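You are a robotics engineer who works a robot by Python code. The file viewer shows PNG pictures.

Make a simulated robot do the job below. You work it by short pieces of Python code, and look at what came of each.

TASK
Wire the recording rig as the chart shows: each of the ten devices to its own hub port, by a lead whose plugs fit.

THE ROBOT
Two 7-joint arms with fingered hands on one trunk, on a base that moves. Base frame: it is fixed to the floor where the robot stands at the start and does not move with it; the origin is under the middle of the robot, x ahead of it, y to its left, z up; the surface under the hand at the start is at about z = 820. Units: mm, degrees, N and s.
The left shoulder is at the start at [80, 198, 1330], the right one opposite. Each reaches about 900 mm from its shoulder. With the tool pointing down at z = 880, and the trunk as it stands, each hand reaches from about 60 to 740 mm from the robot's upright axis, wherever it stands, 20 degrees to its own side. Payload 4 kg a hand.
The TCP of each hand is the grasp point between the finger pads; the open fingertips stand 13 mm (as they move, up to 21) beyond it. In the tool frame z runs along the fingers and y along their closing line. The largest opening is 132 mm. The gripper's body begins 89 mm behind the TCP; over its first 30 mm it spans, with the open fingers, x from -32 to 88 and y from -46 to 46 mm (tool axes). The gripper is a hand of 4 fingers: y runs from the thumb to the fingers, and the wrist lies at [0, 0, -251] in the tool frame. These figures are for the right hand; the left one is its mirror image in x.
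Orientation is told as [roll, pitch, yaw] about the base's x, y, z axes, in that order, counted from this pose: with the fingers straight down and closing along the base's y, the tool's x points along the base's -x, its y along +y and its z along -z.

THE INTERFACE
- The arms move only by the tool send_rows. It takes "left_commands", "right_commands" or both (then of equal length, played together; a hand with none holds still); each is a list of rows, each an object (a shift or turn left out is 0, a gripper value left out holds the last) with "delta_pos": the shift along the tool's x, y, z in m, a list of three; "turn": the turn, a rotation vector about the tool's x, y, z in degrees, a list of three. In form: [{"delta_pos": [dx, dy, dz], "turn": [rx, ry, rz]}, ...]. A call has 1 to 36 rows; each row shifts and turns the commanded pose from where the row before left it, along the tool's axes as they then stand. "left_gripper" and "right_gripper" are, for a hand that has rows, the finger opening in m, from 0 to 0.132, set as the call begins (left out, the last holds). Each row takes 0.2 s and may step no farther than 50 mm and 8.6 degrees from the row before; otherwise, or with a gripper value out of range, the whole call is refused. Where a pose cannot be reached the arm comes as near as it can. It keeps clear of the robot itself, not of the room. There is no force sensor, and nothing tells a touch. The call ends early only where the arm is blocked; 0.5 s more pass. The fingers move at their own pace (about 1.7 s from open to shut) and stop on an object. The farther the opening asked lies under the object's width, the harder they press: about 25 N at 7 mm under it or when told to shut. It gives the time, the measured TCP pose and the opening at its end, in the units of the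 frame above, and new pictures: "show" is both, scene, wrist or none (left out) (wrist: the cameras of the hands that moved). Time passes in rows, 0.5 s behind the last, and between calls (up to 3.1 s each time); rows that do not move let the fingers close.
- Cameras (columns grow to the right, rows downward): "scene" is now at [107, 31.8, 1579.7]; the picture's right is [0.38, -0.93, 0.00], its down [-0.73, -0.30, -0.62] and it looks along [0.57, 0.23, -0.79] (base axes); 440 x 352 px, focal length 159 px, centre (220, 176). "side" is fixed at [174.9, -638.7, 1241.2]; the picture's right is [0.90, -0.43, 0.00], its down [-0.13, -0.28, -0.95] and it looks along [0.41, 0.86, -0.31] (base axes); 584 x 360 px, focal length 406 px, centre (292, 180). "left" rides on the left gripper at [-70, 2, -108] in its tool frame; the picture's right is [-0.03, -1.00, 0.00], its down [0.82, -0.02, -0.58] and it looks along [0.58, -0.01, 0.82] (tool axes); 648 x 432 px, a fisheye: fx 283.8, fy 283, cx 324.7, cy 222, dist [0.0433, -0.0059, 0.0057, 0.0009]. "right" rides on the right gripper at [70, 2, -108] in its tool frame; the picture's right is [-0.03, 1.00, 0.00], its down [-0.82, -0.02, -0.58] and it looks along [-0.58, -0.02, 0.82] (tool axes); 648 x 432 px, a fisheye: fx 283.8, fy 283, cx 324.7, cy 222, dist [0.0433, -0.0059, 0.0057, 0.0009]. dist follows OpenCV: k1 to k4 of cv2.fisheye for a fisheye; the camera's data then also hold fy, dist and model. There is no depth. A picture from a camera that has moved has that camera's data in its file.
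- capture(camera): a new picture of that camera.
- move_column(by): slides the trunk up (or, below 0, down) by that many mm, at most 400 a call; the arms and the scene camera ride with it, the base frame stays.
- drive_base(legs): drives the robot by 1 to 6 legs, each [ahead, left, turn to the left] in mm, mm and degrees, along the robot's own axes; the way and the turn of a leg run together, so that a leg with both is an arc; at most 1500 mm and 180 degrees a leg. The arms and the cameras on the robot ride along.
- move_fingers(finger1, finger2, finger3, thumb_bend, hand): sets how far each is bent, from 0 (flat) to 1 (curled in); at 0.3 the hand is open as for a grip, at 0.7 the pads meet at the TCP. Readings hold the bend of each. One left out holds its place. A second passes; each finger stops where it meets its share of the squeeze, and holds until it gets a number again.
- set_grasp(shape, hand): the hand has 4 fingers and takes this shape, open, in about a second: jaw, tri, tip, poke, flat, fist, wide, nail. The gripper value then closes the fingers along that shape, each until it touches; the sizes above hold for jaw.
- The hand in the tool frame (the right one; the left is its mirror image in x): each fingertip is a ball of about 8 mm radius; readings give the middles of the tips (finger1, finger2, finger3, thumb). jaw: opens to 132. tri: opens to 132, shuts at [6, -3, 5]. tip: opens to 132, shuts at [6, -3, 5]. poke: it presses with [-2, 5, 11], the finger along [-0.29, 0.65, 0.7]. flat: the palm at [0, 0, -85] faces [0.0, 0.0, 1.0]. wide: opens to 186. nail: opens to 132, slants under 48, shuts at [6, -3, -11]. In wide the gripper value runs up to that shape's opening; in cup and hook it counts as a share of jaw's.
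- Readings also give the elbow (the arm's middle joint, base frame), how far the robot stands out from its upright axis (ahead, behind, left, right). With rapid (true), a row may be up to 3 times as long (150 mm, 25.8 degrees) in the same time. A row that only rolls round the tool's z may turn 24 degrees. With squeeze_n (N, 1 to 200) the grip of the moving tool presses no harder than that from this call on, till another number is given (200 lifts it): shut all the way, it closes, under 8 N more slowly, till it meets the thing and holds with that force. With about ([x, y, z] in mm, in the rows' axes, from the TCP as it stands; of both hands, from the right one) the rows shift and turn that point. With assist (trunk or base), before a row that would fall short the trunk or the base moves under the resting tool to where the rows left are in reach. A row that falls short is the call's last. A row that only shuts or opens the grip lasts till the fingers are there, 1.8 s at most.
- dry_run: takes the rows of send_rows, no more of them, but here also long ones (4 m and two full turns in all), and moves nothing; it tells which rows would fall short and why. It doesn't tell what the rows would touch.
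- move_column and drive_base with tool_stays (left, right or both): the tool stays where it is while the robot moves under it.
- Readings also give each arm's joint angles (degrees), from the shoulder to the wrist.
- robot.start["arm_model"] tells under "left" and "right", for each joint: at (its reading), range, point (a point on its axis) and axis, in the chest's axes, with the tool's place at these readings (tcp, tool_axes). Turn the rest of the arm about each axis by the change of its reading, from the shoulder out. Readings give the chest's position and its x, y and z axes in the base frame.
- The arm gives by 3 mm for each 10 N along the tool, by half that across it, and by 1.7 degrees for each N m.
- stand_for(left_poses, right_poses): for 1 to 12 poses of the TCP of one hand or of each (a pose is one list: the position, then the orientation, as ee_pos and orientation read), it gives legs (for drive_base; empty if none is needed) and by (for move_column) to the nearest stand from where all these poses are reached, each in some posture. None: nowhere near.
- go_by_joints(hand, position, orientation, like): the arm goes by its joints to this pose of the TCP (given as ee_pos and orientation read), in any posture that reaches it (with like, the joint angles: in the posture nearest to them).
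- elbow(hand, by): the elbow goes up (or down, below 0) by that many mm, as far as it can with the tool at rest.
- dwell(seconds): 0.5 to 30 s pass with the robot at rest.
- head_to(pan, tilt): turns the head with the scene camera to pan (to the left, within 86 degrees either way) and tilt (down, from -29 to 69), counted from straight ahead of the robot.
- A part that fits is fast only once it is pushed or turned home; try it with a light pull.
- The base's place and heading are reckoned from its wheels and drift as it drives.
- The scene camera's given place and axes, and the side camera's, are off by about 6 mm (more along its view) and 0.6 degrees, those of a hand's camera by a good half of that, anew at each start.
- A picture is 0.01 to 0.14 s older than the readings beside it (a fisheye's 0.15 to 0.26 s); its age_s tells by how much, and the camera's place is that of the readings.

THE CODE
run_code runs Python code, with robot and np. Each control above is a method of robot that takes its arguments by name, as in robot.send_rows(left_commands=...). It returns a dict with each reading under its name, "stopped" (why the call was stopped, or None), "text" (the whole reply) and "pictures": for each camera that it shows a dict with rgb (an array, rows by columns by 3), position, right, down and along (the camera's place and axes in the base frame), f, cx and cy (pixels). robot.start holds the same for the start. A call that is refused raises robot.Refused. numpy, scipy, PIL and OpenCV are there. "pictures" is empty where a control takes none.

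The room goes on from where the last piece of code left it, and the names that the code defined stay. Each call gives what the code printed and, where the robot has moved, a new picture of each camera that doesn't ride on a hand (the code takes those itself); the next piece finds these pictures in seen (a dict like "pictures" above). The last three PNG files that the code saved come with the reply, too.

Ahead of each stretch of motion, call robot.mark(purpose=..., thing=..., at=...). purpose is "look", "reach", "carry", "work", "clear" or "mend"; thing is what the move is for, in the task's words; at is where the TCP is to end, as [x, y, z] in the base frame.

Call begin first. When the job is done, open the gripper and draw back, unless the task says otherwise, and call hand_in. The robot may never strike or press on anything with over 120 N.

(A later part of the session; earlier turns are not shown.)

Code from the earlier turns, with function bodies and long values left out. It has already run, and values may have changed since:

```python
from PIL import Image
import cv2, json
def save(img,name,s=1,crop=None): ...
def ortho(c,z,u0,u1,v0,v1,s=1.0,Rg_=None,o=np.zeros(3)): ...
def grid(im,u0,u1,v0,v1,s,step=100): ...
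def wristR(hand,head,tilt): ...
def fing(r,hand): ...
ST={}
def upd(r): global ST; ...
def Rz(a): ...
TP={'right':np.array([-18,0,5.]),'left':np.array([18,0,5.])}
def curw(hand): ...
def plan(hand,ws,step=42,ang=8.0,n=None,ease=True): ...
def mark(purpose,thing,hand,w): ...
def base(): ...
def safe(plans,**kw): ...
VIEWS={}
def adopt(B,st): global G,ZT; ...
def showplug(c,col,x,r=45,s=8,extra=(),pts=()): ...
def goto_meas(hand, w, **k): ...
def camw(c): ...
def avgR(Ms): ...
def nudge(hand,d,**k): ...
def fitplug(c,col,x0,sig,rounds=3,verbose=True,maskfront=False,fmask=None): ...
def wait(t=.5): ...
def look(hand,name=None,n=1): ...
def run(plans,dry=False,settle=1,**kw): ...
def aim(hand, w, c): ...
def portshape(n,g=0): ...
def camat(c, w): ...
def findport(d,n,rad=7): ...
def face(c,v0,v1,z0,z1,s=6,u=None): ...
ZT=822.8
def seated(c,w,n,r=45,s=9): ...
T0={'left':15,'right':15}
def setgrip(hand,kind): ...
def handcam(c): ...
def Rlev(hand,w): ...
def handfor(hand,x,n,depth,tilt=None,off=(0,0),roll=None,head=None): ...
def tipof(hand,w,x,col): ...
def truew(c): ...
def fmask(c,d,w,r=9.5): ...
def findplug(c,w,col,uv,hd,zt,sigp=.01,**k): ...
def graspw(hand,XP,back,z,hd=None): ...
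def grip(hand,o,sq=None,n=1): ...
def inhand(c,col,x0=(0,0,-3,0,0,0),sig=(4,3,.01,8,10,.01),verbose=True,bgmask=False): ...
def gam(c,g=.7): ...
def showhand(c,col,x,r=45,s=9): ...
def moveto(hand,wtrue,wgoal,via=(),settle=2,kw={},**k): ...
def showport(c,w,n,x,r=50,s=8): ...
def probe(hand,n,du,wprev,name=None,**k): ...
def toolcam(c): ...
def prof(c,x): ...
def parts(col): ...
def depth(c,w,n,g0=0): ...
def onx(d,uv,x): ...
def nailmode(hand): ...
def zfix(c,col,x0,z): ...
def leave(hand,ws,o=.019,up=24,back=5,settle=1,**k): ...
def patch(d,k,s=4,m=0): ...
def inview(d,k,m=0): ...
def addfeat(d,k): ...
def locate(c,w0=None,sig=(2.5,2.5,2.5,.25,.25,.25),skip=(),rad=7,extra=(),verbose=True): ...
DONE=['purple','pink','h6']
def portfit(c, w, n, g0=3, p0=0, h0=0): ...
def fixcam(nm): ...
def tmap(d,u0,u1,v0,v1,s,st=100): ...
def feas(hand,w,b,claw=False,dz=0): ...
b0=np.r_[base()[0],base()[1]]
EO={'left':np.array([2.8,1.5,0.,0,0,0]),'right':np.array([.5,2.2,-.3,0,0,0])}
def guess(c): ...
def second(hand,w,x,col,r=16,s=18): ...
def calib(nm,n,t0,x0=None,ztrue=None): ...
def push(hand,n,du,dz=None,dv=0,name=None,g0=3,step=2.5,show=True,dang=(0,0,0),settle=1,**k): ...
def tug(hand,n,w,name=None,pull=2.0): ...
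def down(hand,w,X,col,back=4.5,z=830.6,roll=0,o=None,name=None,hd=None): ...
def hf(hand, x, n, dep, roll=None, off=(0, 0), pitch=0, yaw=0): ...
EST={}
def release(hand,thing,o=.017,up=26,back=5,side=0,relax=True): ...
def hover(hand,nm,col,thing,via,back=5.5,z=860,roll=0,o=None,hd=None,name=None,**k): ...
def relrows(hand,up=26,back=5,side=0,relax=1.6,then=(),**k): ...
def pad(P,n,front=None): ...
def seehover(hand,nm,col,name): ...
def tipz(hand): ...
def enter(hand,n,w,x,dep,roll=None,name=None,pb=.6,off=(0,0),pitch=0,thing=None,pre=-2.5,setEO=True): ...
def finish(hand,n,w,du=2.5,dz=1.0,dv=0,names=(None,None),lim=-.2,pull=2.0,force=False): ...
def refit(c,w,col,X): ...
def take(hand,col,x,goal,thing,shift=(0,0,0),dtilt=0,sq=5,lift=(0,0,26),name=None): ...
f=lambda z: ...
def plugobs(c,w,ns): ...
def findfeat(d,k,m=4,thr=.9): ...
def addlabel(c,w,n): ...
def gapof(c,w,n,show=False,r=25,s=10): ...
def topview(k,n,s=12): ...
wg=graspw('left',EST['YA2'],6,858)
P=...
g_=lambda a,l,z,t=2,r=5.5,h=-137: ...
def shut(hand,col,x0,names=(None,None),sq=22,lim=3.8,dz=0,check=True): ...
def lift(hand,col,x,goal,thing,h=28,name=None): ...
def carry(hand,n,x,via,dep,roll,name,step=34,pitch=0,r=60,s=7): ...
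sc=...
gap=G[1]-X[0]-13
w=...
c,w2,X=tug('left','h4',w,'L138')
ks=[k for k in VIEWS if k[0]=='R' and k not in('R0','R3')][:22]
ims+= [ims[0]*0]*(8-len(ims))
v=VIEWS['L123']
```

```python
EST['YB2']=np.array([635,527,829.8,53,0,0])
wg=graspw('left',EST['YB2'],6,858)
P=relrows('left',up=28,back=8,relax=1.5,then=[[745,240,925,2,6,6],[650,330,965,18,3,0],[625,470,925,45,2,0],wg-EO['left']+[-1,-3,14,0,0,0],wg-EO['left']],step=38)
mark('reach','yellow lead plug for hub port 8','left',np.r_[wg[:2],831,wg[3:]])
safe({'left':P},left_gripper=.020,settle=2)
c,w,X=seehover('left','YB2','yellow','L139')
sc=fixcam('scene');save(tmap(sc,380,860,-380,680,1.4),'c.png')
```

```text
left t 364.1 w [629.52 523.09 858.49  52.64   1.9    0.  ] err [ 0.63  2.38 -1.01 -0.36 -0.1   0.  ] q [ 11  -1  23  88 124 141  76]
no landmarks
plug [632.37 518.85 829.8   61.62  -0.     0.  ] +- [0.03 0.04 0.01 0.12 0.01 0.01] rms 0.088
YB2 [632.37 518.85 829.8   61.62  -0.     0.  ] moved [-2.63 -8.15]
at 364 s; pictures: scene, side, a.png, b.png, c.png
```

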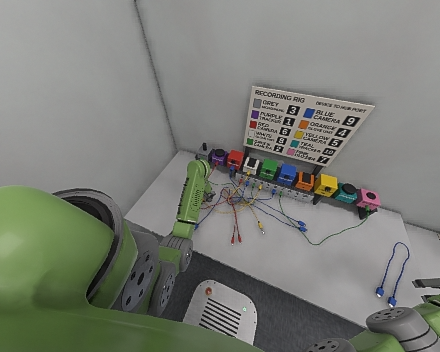

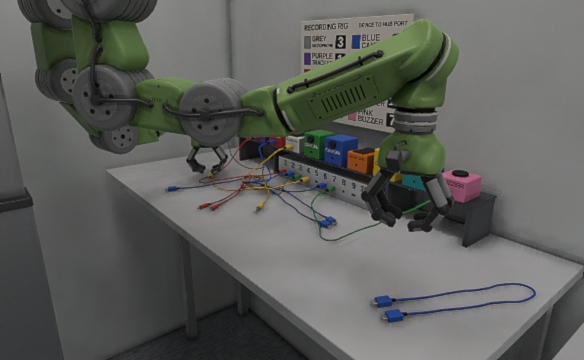

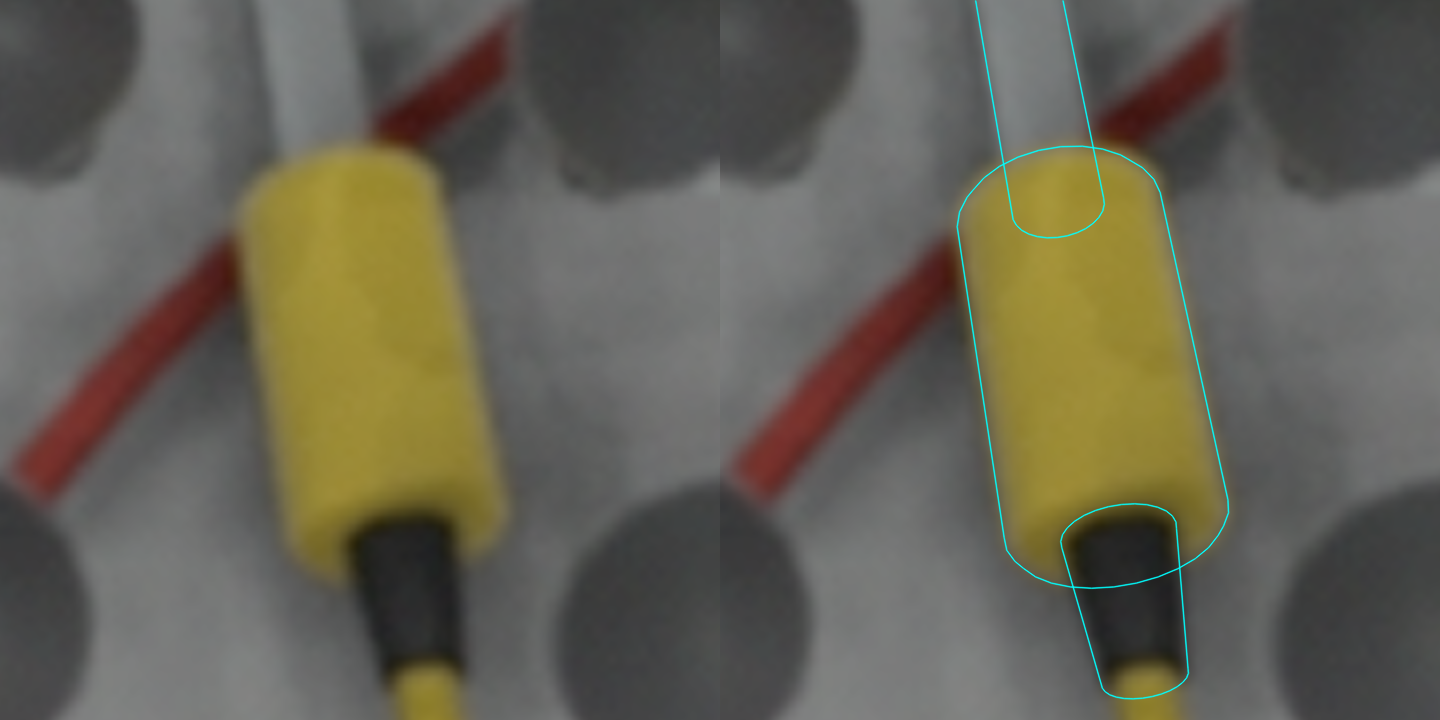

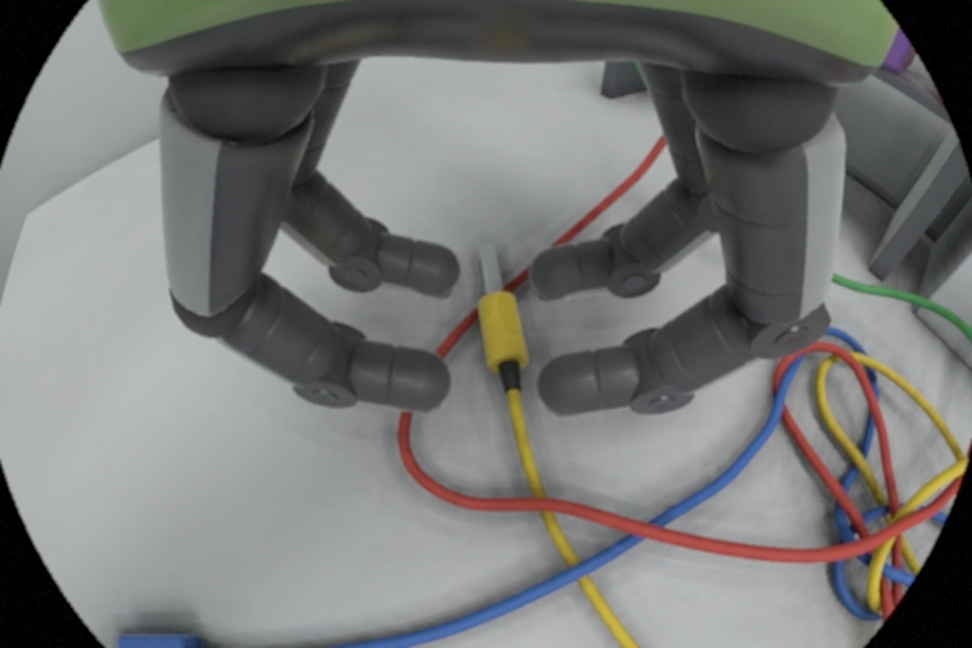

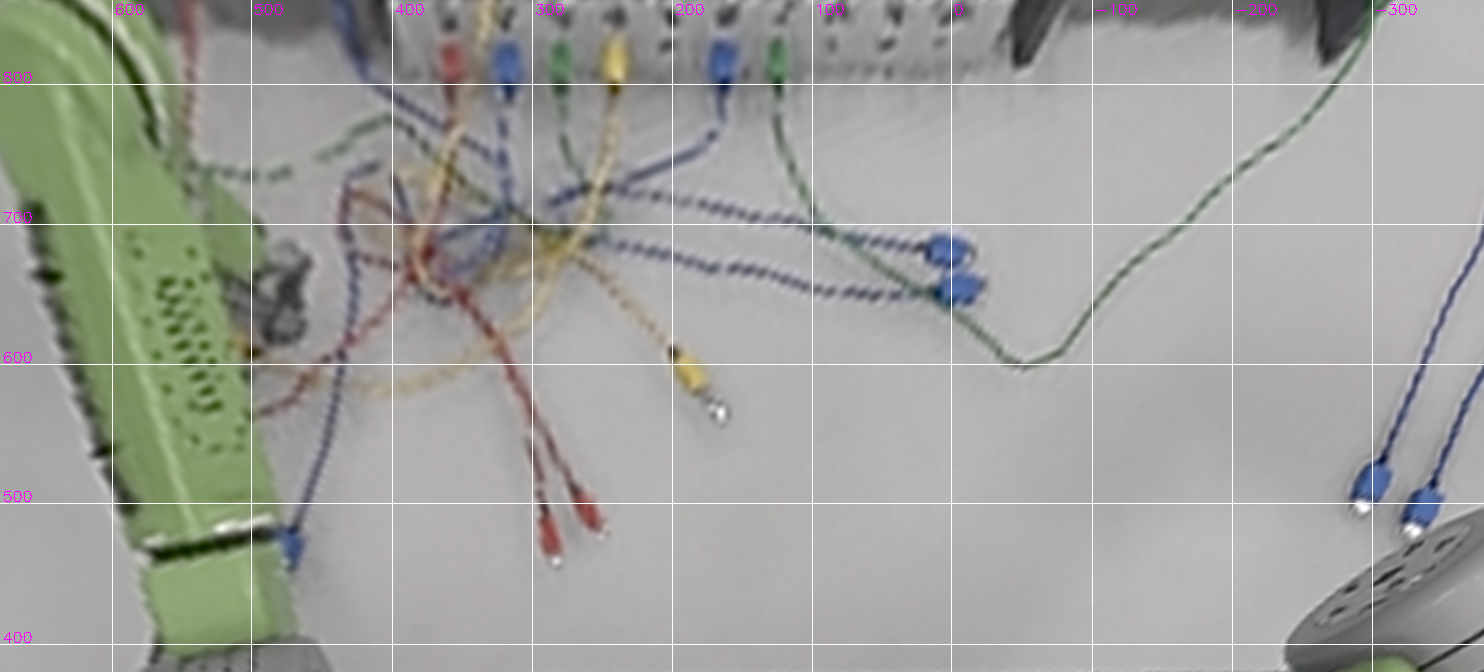

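```python
c2=look('right','R71');w2=locate(c2,guess(c2));save(gam(c2)['rgb'],'b.png',2)
d=camat(c2,w2);save(grid(ortho(gam(d),ZT+6,600,780,-70,150,5,np.eye(3)),600,780,-70,150,5,20),'a.png')
v=VIEWS['L132'];d=camat(v,camw(v));save(grid(ortho(gam(d),ZT+3,600,780,-70,150,5,np.eye(3)),600,780,-70,150,5,20),'c.png')
```

```text
no landmarks
at 364 s; pictures: b.png, a.png, c.png
```

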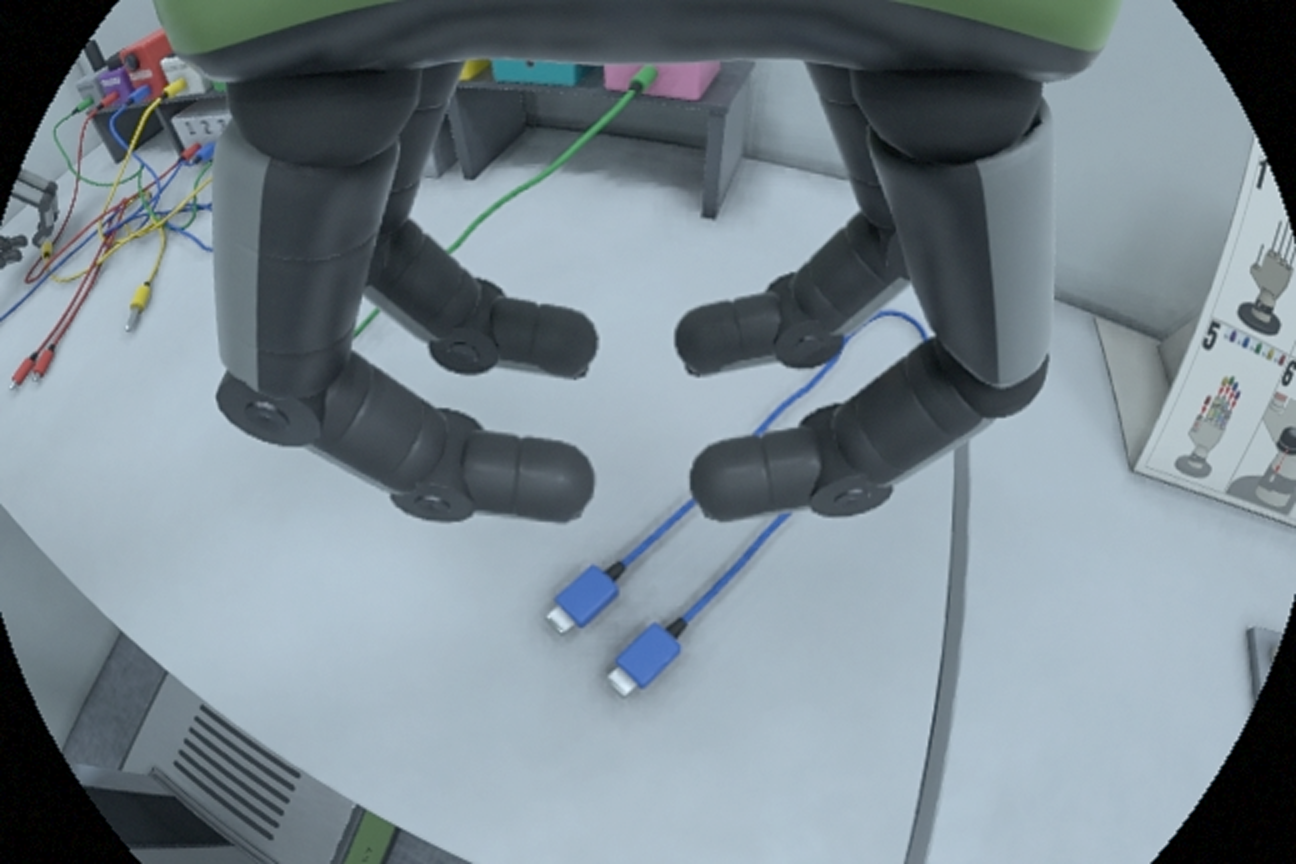

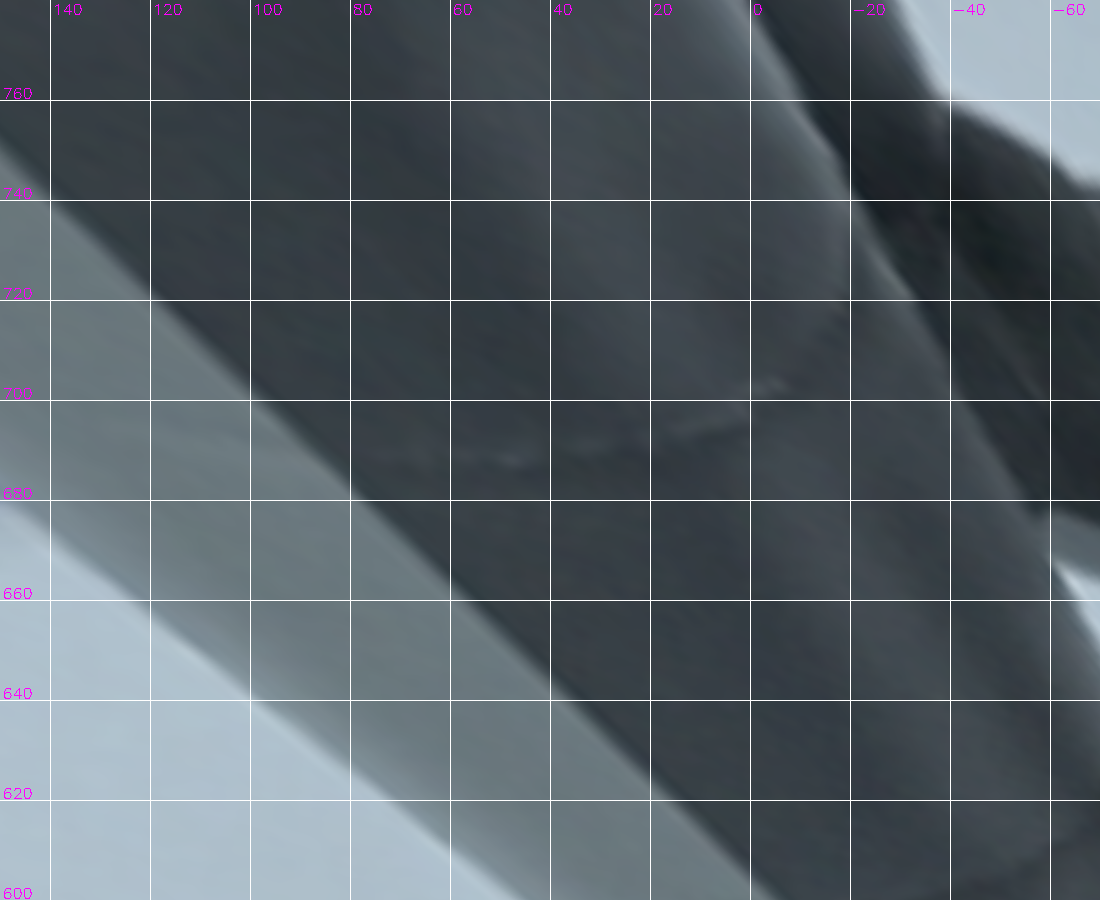

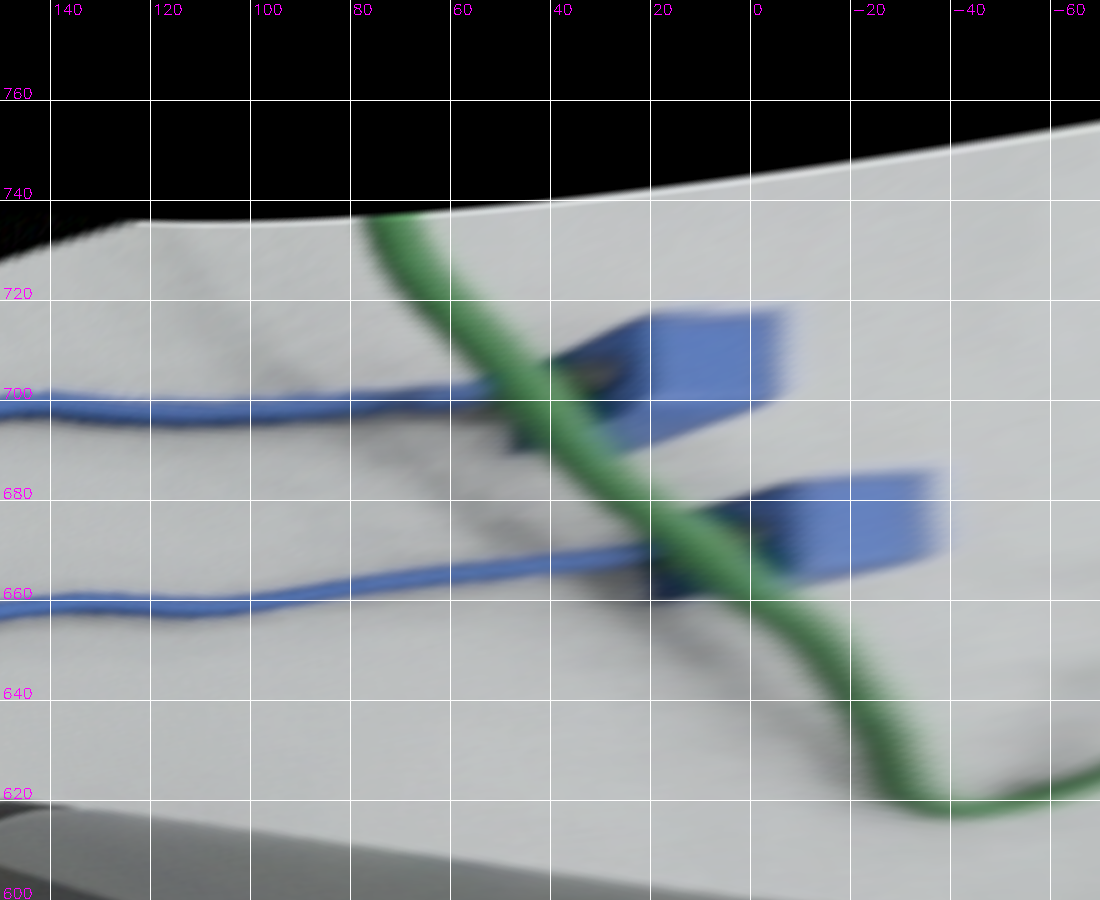

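```python
import inspect
sc=fixcam('scene');sd=fixcam('side')
save(tmap(sc,380,850,-420,700,1.2),'a.png')
save(gam(sd)['rgb'],'b.png',2)
cl=look('left','L140');cr=look('right','R72')
save(np.hstack([gam(cl)['rgb'],gam(cr)['rgb']]),'c.png',1.3)
print(curw('left'),curw('right'),base())
```

```text
[628.89 520.71 859.5   53.     2.     0.  ] [ 540. -320.  990.   20.   -0.    0.] (array([146.49, 227.69]), np.float64(0.4367899792326142))
at 364 s; pictures: a.png, b.png, c.png
```

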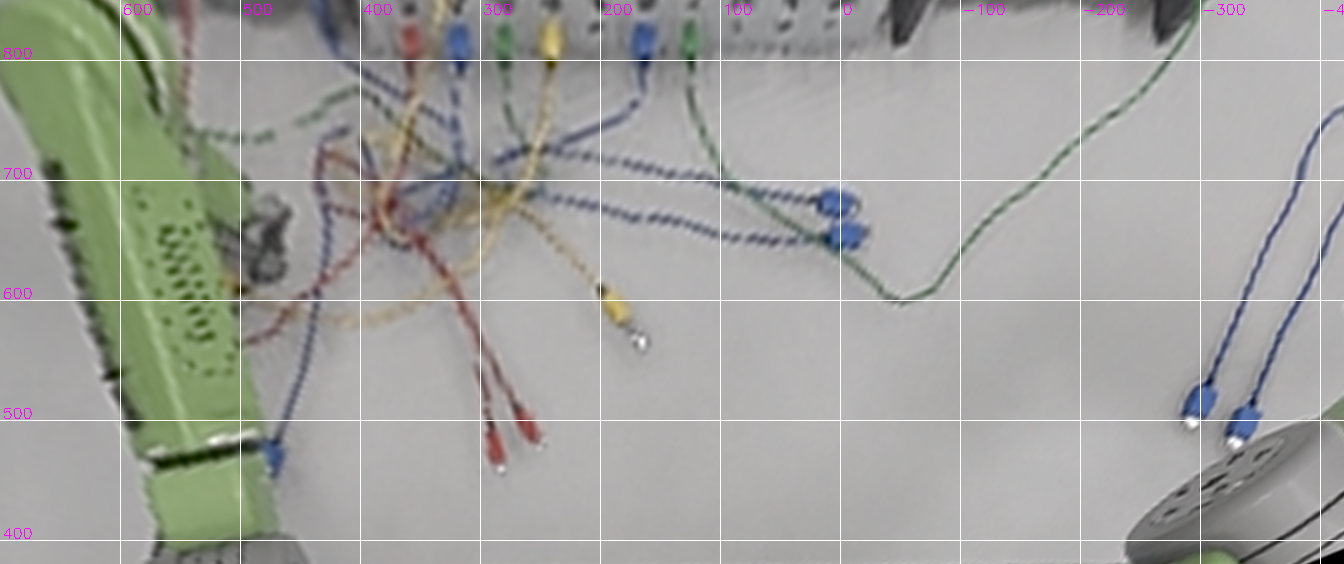

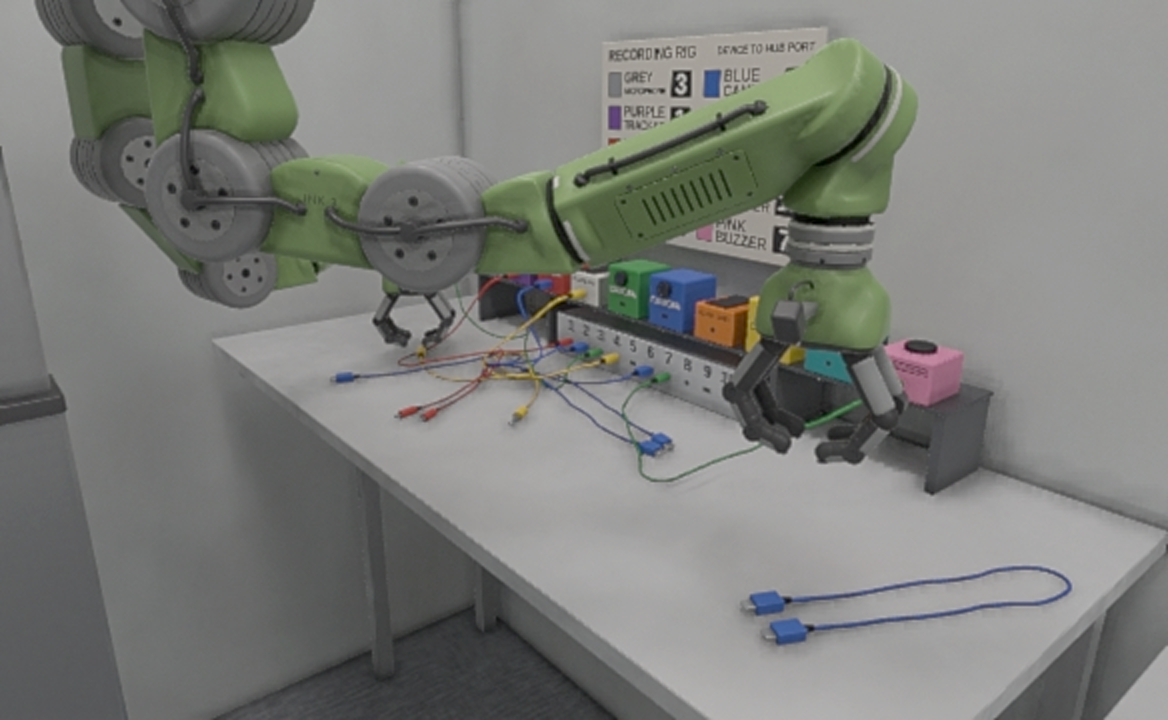

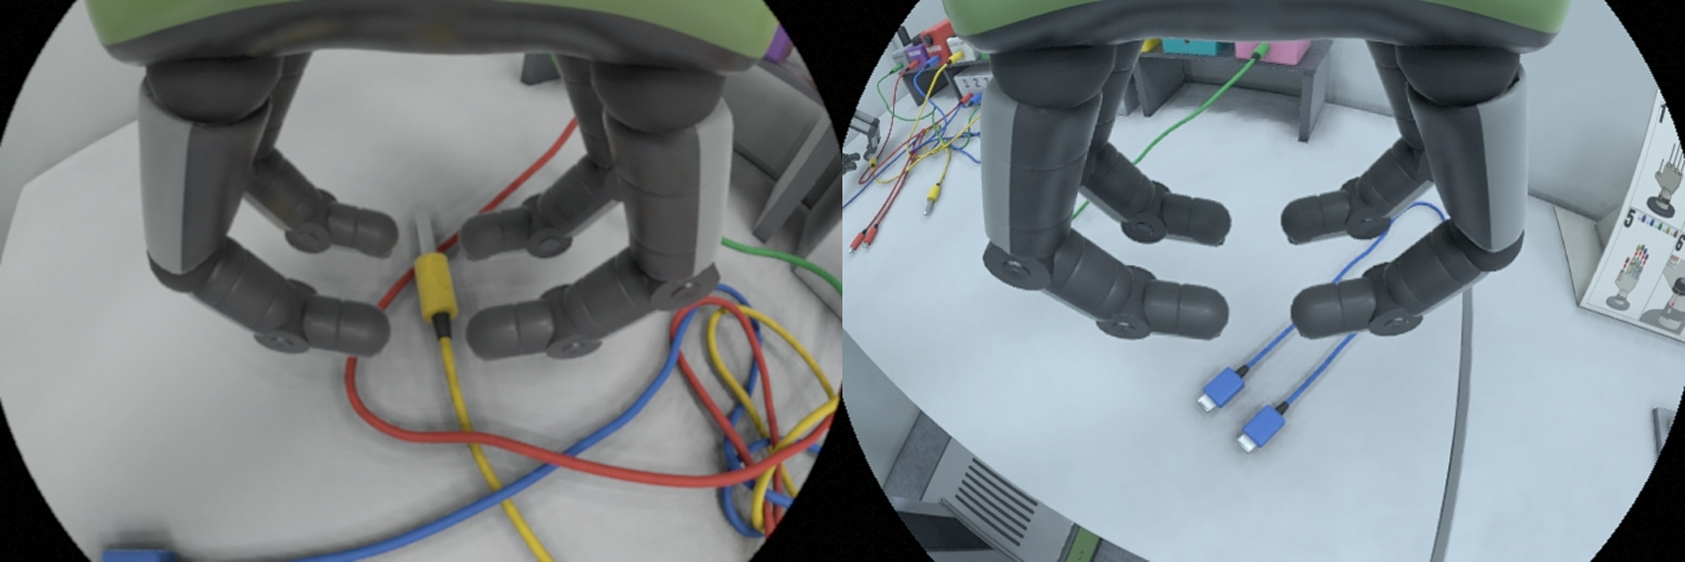

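```python
am=robot.start['arm_model']
for h in ['left','right']:
    m=am[h]
    print(h,type(m), [j['range'] for j in m['joints']] if isinstance(m,dict) and 'joints' in m else m)
print(ST['left_joint angles'],ST['right_joint angles'],ST['right_bend'],ST['right_shape'])
print(feas('left',[482,484,831,-198,2,0],base()[0]),feas('right',[699,20,832,-93,15,0],base()[0],True),feas('right',[810,208,856,0,15,0],base()[0],True))
```

```text
left <class 'dict'> {'at': [48.54, -38.19, 91.75, 64.56, 105.86, 163.88, 147.28], 'range': [[-107.0, 107.0], [-66.0, 124.0], [-26.0, 95.0], [2.0, 147.0], [-164.0, 164.0], [-164.0, 164.0], [-172.0, 172.0]], 'point': [[76.5, 195.6, 100.6], [76.8, 195.7, 0.6], [8.4, 118.1, -131.7], [112.1, 235.5, -202.0], [180.4, 312.7, -187.5], [301.3, 449.7, -89.2], [301.6, 449.8, -159.2]], 'axis': [[-0.0024, -0.0014, 1.0], [0.7494, -0.6621, 0.0009], [0.7494, -0.6621, 0.0009], [0.7494, -0.6621, 0.0009], [-0.5828, -0.6603, -0.4737], [-0.7305, -0.4689, 0.4965], [-0.0039, -0.0019, 1.0]], 'slides': [False, False, False, False, False, False, False], 'tcp': [302.3, 450.2, -340.6], 'tool_axes': [[-1.0, 0.0001, -0.0039], [0.0001, 1.0, 0.0019], [0.0039, 0.0019, -1.0]]}
right <class 'dict'> {'at': [-25.79, 67.88, 12.48, 35.39, 113.38, 155.61, 49.18], 'range': [[-107.0, 107.0], [-66.0, 124.0], [-26.0, 95.0], [2.0, 147.0], [-164.0, 164.0], [-164.0, 164.0], [-172.0, 172.0]], 'point': [[76.5, -199.5, 100.1], [76.8, -199.4, 0.1], [217.0, -131.6, -62.7], [371.5, -56.9, -54.8], [464.8, -11.9, -44.6], [632.8, 69.3, 46.1], [633.1, 69.4, -23.9]], 'axis': [[0.0024, 0.0014, -1.0], [0.435, -0.9004, -0.0002], [0.435, -0.9004, -0.0002], [0.435, -0.9004, -0.0002], [0.8099, 0.3912, 0.437], [0.5683, 0.6563, -0.4963], [0.0042, 0.0023, -1.0]], 'slides': [False, False, False, False, False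, False, False], 'tcp': [633.9, 69.9, -205.3], 'tool_axes': [[-1.0, 0.0003, -0.0042], [0.0003, 1.0, 0.0023], [0.0042, 0.0023, -1.0]]}
[10.6, -0.7, 23.4, 88.3, 123.8, 141.3, 76.3] [51.0, -1.8, 73.7, 40.7, 119.9, 147.8, -40.7] [0.71, 0.7, 0.71, 0.54] nail
(np.float64(386.32507435619664), np.float64(10.135536281528509), np.float64(-159.13553628152852)) (np.float64(546.4480039214021), np.float64(8.801185360853193), np.float64(149.8011853608532)) (np.float64(579.3620871173357), np.float64(19.631760991103167), np.float64(67.63176099110316))
at 364 s; pictures: none, as the robot has not moved
```

```python
EST['BB1']=np.array([699,14,827.8,-93,0,0.]);EST['BB2']=np.array([670,1,827.8,-87,0,0.])
mark('reach','blue lead plug for hub port 5','right',[699,20,832,-93,12,0])
r=upd(robot.move_fingers(finger1=0,thumb_bend=0,finger2=.63,finger3=.63,hand='right'));fing(r,'right')
setgrip('right','claw');print(curw('right'),T0,TP)
for tl in (8,12,15):
    R=wristR('right',0,tl);print(tl,[(R@(np.array(t)-TP['right'])).round(1).tolist() for t in ST['right_fingertips']])
```

```text
right fingers 149.8 [0.35, 0.63, 0.63, 0.3] [[18.5, 66.0, -1.0], [-18.0, 19.4, 5.6], [-18.3, -19.3, 4.5], [18.1, -99.1, -9.7]] None
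[ 540. -320.  974.   20.   -0.    0.] {'left': 2, 'right': 15} {'right': array([-18.,   0.,   5.]), 'left': array([ 18.,   0., -11.])}
8 [[-37.0, 66.0, 0.9], [0.1, 19.4, -0.6], [0.2, -19.3, 0.5], [-37.8, -99.1, 9.5]]
12 [[-36.9, 66.0, -1.7], [0.1, 19.4, -0.6], [0.2, -19.3, 0.6], [-38.4, -99.1, 6.9]]
15 [[-36.8, 66.0, -3.7], [0.2, 19.4, -0.6], [0.2, -19.3, 0.6], [-38.7, -99.1, 4.9]]
at 366 s; pictures: scene, side
```

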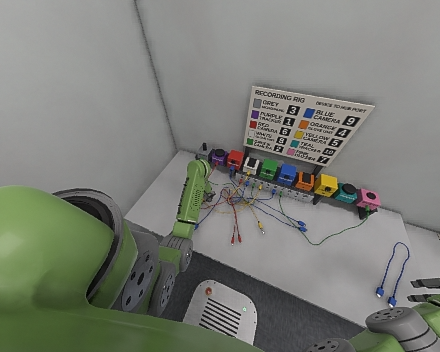

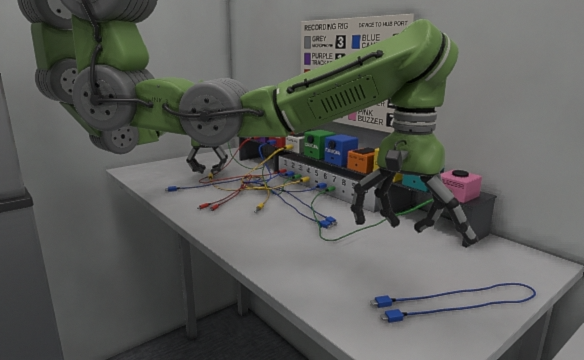

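```python
wr=graspw('right',EST['BB1'],6.5,866)-EO['right']
wl=graspw('left',EST['BD1'],5.5,862,hd=162.2-360)-EO['left']
PL_=plan('left',[[612,515,892,40,2,0],[520,492,900,-70,2,0],wl+[0,0,14,14,0,0],wl],ang=8.3)
PR_=plan('right',[[610,-170,950,-25,7,0],wr+[-4,-8,22,5,0,0],wr],step=36)
print(len(PL_),len(PR_))
n=max(len(PL_),len(PR_))
PR_=plan('right',[[610,-170,950,-25,7,0],wr+[-4,-8,22,5,0,0],wr],n=n-8)
print(run({'left':PL_,'right':pad(PR_,n)},dry=True))
```

```text
32 16
every row is in reach
at 366 s; pictures: scene, side
```

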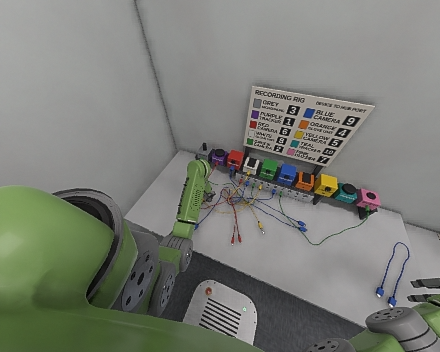

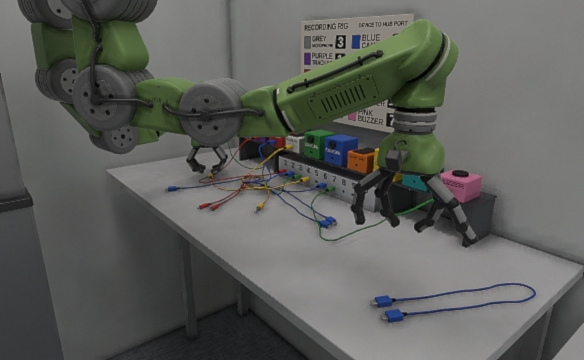

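```python
mark('reach','blue lead plugs for hub port 5 and the green camera','right',graspw('right',EST['BB1'],6.5,832))
run({'left':PL_,'right':pad(PR_,n)},settle=1,left_gripper=.025);fing(ST,'right');fing(ST,'left')
cl,wl_,XD=seehover('left','BD1','blue','L141')
a0=np.array(Image.open('a.png'));b0=gam(cl)['rgb']
cr=look('right','R73');w=locate(cr,guess(cr))
save(gam(cr)['rgb'],'c.png',2);save(b0,'b.png',1.5)
```

```text
STOPPED: stopped in row 24 (left hand): the arm was blocked (arm near the robot's body); the commanded pose is now the measured one
["stopped in row 24 (left hand): the arm was blocked (arm near the robot's body); the commanded pose is now the measured one"]
{'left': (array([ 495.22,  487.91,  893.74, -125.46,    2.4 ,    0.  ]), [16.1, -41.7, 68.0, 82.4, 125.3, 143.2, -107.8]), 'right': (array([694.94,   9.46, 885.93, -88.2 ,  15.3 ,  -0.48]), [-7.2, 12.2, 26.8, 71.2, 105.9, 145.2, 122.2])}
Traceback (most recent call last):
  File "code238", line 2, in <module>
    run({'left':PL_,'right':pad(PR_,n)},settle=1,left_gripper=.025);fing(ST,'right');fing(ST,'left')
    ~~~^^^^^^^^^^^^^^^^^^^^^^^^^^^^^^^^^^^^^^^^^^^^^^^^^^^^^^^^^^^^
  File "code34", line 16, in run
    if bad: print({hd:(curw(hd),ST[hd+'_joint angles']) for hd in plans});raise Halt()
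                                                                          ^^^^^^^^^^^^
Halt
at 371 s; pictures: scene, side
```

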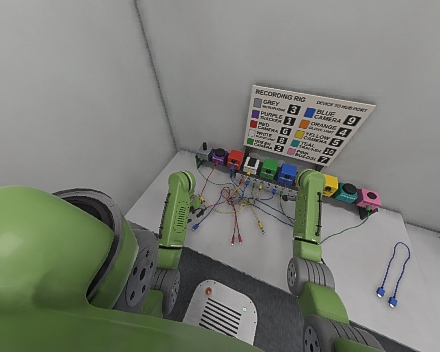

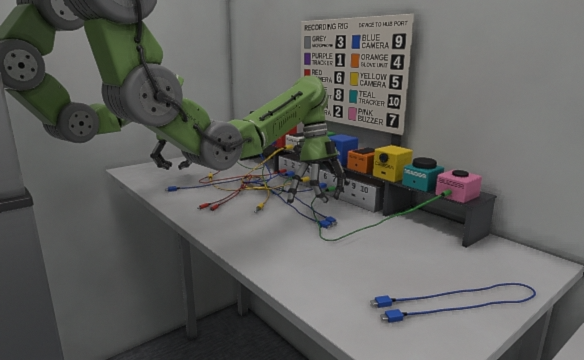

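```python
print(ST['text'])
cl=look('left','L141');cr=look('right','R73')
save(np.hstack([gam(cl)['rgb'],gam(cr)['rgb']]),'c.png',1.3)
save(gam(fixcam('side'))['rgb'],'b.png',2)
```

```text
time: 371.3
left_ee_pos: [372.4, 608.0, 882.0]
left_orientation: [0.0, 2.4, 68.2]
left_grip_width: 23.4
left_shape: nail
left_bend: [0.68, 0.68, 0.68, 0.52]
left_fingertips: [[-18.5, 20.1, -10.0], [17.5, 20.4, -11.6], [17.6, -20.4, -11.3], [-18.5, -20.2, -11.3]]
left_joint angles: [16.1, -41.7, 68.0, 82.4, 125.3, 143.2, -107.8]
left_elbow: [113.7, 466.0, 1070.4]
right_ee_pos: [668.0, 192.0, 886.0]
right_orientation: [-0.5, -15.3, -74.4]
right_grip_width: 186.1
right_shape: fingers
right_bend: [0.0, 0.63, 0.63, 0.3]
right_fingertips: [[17.9, 104.1, -13.0], [-18.0, 19.4, 5.6], [-18.3, -19.3, 4.5], [18.8, -98.7, -9.5]]
right_joint angles: [-7.2, 12.2, 26.8, 71.2, 105.9, 145.2, 122.2]
right_elbow: [368.8, 147.5, 1058.6]
left joints allow a turn about the tool's z of: [0.0, -290.0]
right joints allow a turn about the tool's z of: [50.0, -320.0]
trunk travel left (down, up): [-738.0, 102.0]
robot x, y, heading: [88.6, 256.5, 14.1]
stands out: [660.0, 275.0, 360.0, 275.0]
chest position: [91.2, 257.1, 1330.1]
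chest axes: [[0.9697, 0.2441, -0.0012], [-0.2441, 0.9697, -0.0001], [0.0011, 0.0004, 1.0]]
head pan, tilt: [22.0, 51.8]
stopped in row 24 (left hand): the arm was blocked (arm near the robot's body); the commanded pose is now the measured one
at 371 s; pictures: c.png, b.png
```

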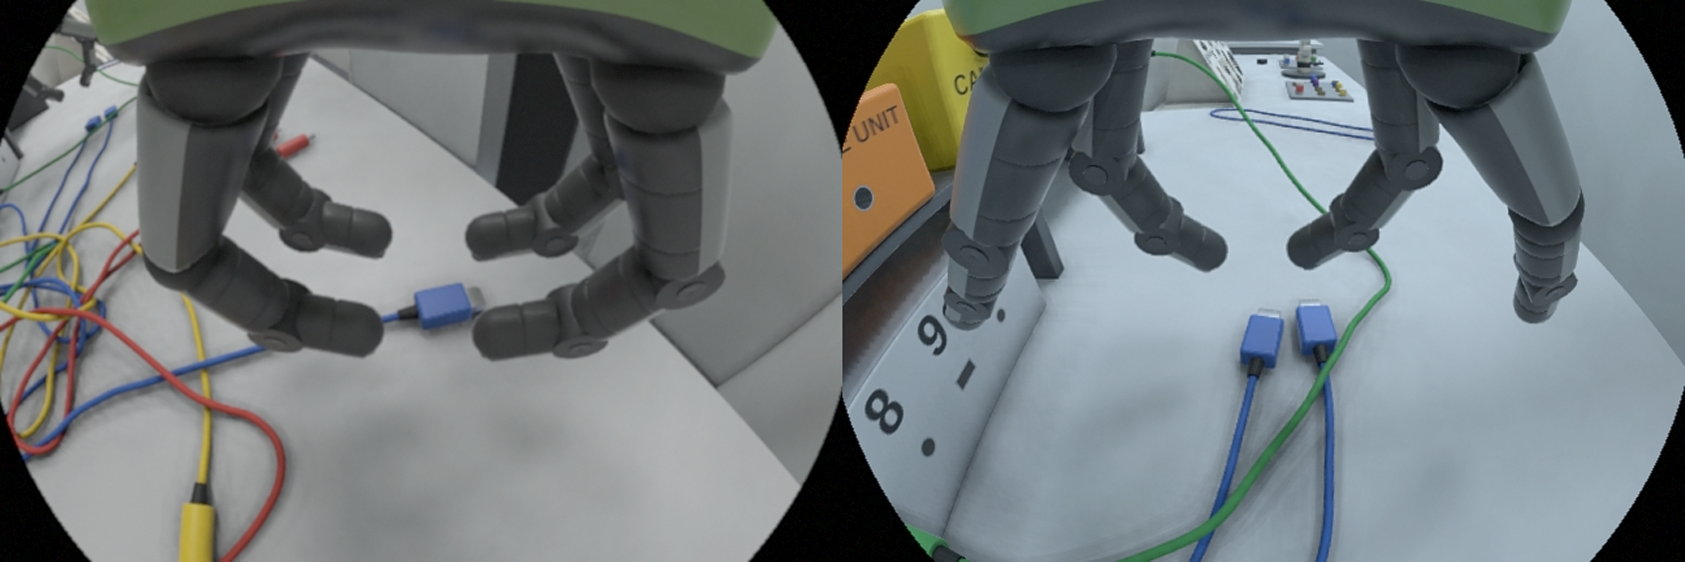

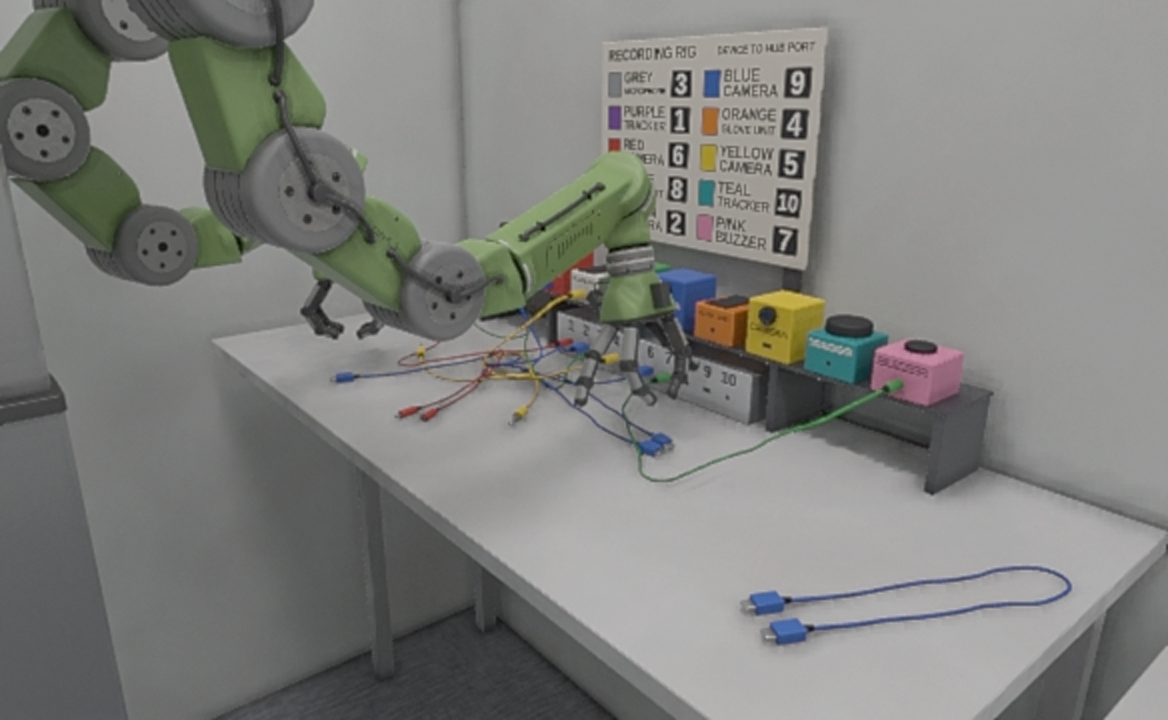

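```python
w=locate(cr,guess(cr));print(w-curw('right'))
XB1=findplug(cr,w,'blue',EST['BB1'][:3],-93,ZT);XB2=findplug(cr,w,'blue',EST['BB2'][:3],-87,ZT);print(XB1,XB2)
d=camat(cr,w)
save(np.vstack([showplug(gam(d),'blue',XB1,45,7),showplug(gam(d),'blue',XB2,45,7)]),'a.png')
save(tmap(d,620,780,-60,140,5,20),'b.png')
wl_=locate(cl,guess(cl));XD=findplug(cl,wl_,'blue',EST['BD1'][:3],162,ZT);print(XD)
save(showplug(gam(camat(cl,wl_)),'blue',XD,45,7),'c.png')
```

```text
loc [697.27   9.37 885.23 -88.21  15.26  -0.44] +- [0.27 0.4  0.33] vs read [ 0.15 -2.85  0.32] h8:0.0 h9:0.1 h10:0.0 orange:0.0 d9:0.4
[ 2.33 -0.09 -0.7  -0.01 -0.04  0.04]
plug [ 694.62    7.81  827.8  -100.26   -0.      0.  ] +- [0.03 0.05 0.01 0.15 0.01 0.01] rms 0.082
plug [667.23   0.28 827.8  -87.72  -0.    -0.  ] +- [0.04 0.06 0.01 0.16 0.01 0.01] rms 0.125
[ 694.62    7.81  827.8  -100.26   -0.      0.  ] [667.23   0.28 827.8  -87.72  -0.    -0.  ]
no landmarks
plug [484.14 484.31 827.8  160.25   0.    -0.  ] +- [0.05 0.05 0.01 0.22 0.01 0.01] rms 0.069
[484.14 484.31 827.8  160.25   0.    -0.  ]
at 371 s; pictures: a.png, b.png, c.png
```

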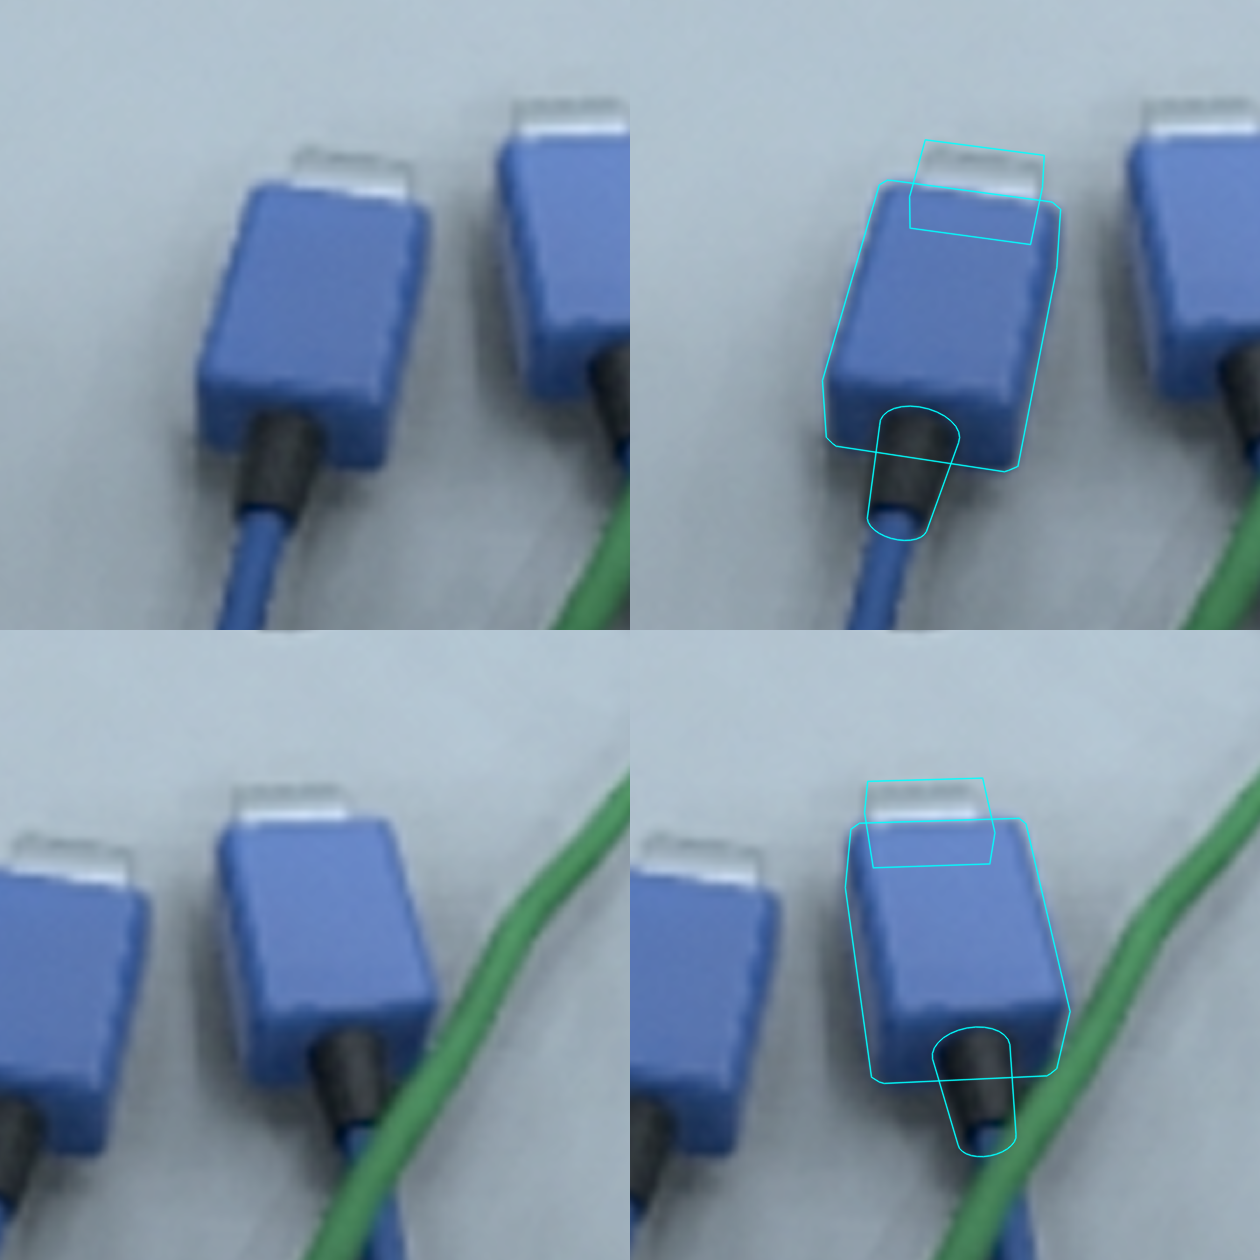

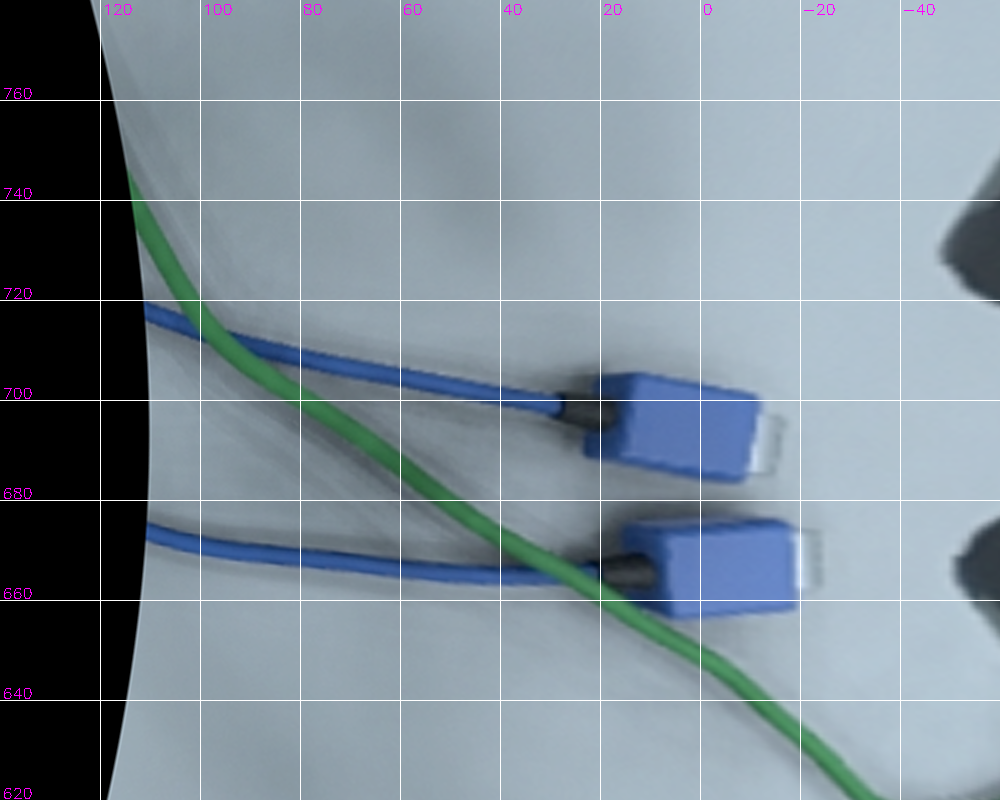

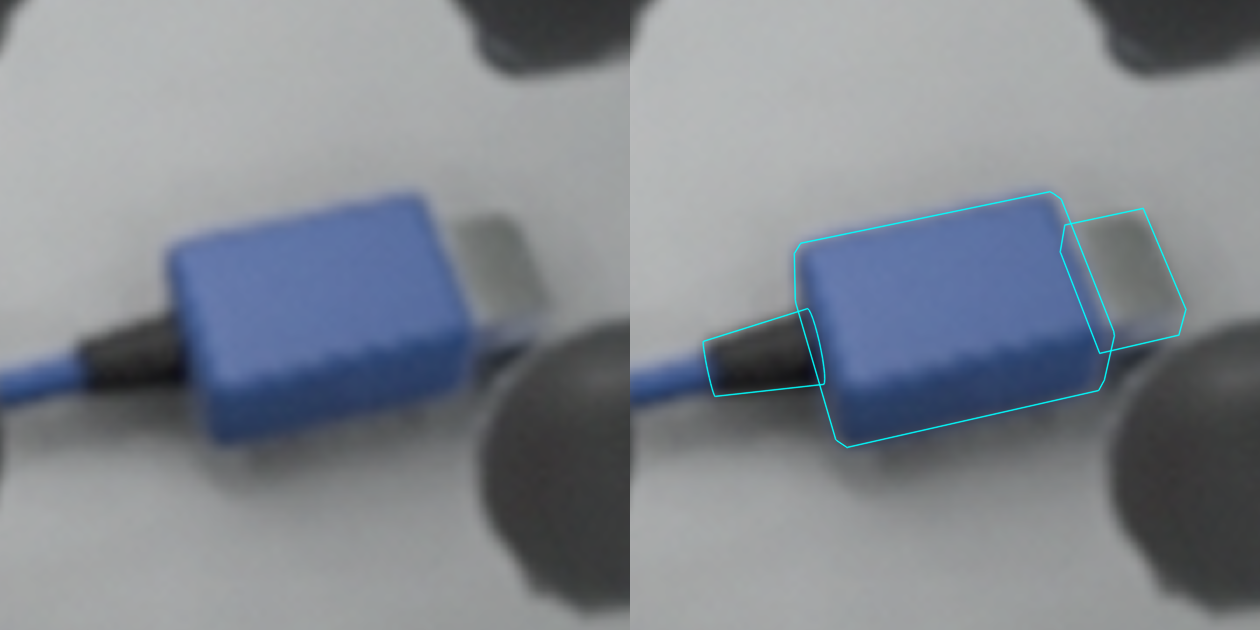

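```python
EST['BB1']=XB1;EST['BB2']=XB2;EST['BD1']=XD
EO['right'][:3]=(w-curw('right'))[:3]
def gw(hand,X,back,z,side=0,hd=None,roll=0):
    g=graspw(hand,X,back,z,hd);g[:2]+=side*Rz(X[3])[:2,1];g[5]=roll;return g
mark('reach','blue lead plug for hub port 5','right',gw('right',XB1,7,832))
moveto('right',w,gw('right',XB1,12.5,835,1.7),via=[gw('right',XB1,13,850,1.7)],step=14,settle=2)
cr=look('right','R74');w=locate(cr,guess(cr));tipz('right')
x=inhand(cr,'blue',[12.5,-1.7,-7,0,0,0],sig=(4,3,3,8,.01,3));print(x)
save(showhand(cr,'blue',x,70,6),'a.png');save(gam(cr)['rgb'],'b.png',2)
```

```text
right t 373.6 w [ 696.73   17.52  835.33 -100.24   15.      0.1 ] err [ 0.54 -2.38 -0.37  0.01 -0.04  0.14] q [ -8  19  14  68 115 135 145]
loc [ 696.67   18.45  834.36 -100.27   14.9     0.13] +- [0.41 0.47 0.59] vs read [-2.66 -0.35 -0.15] h9:0.0 h10:0.1 d10:0.3
tip z [843.6, 834.8, 835.9, 839.6]
inhand [12.24 -0.48 -8.41 -0.81  0.   -0.23] gap 22.9 tips y 191.4 ctr y 190.7 cord 1 rms 0.064
[12.24 -0.48 -8.41 -0.81  0.   -0.23]
at 374 s; pictures: scene, side, a.png, b.png
```

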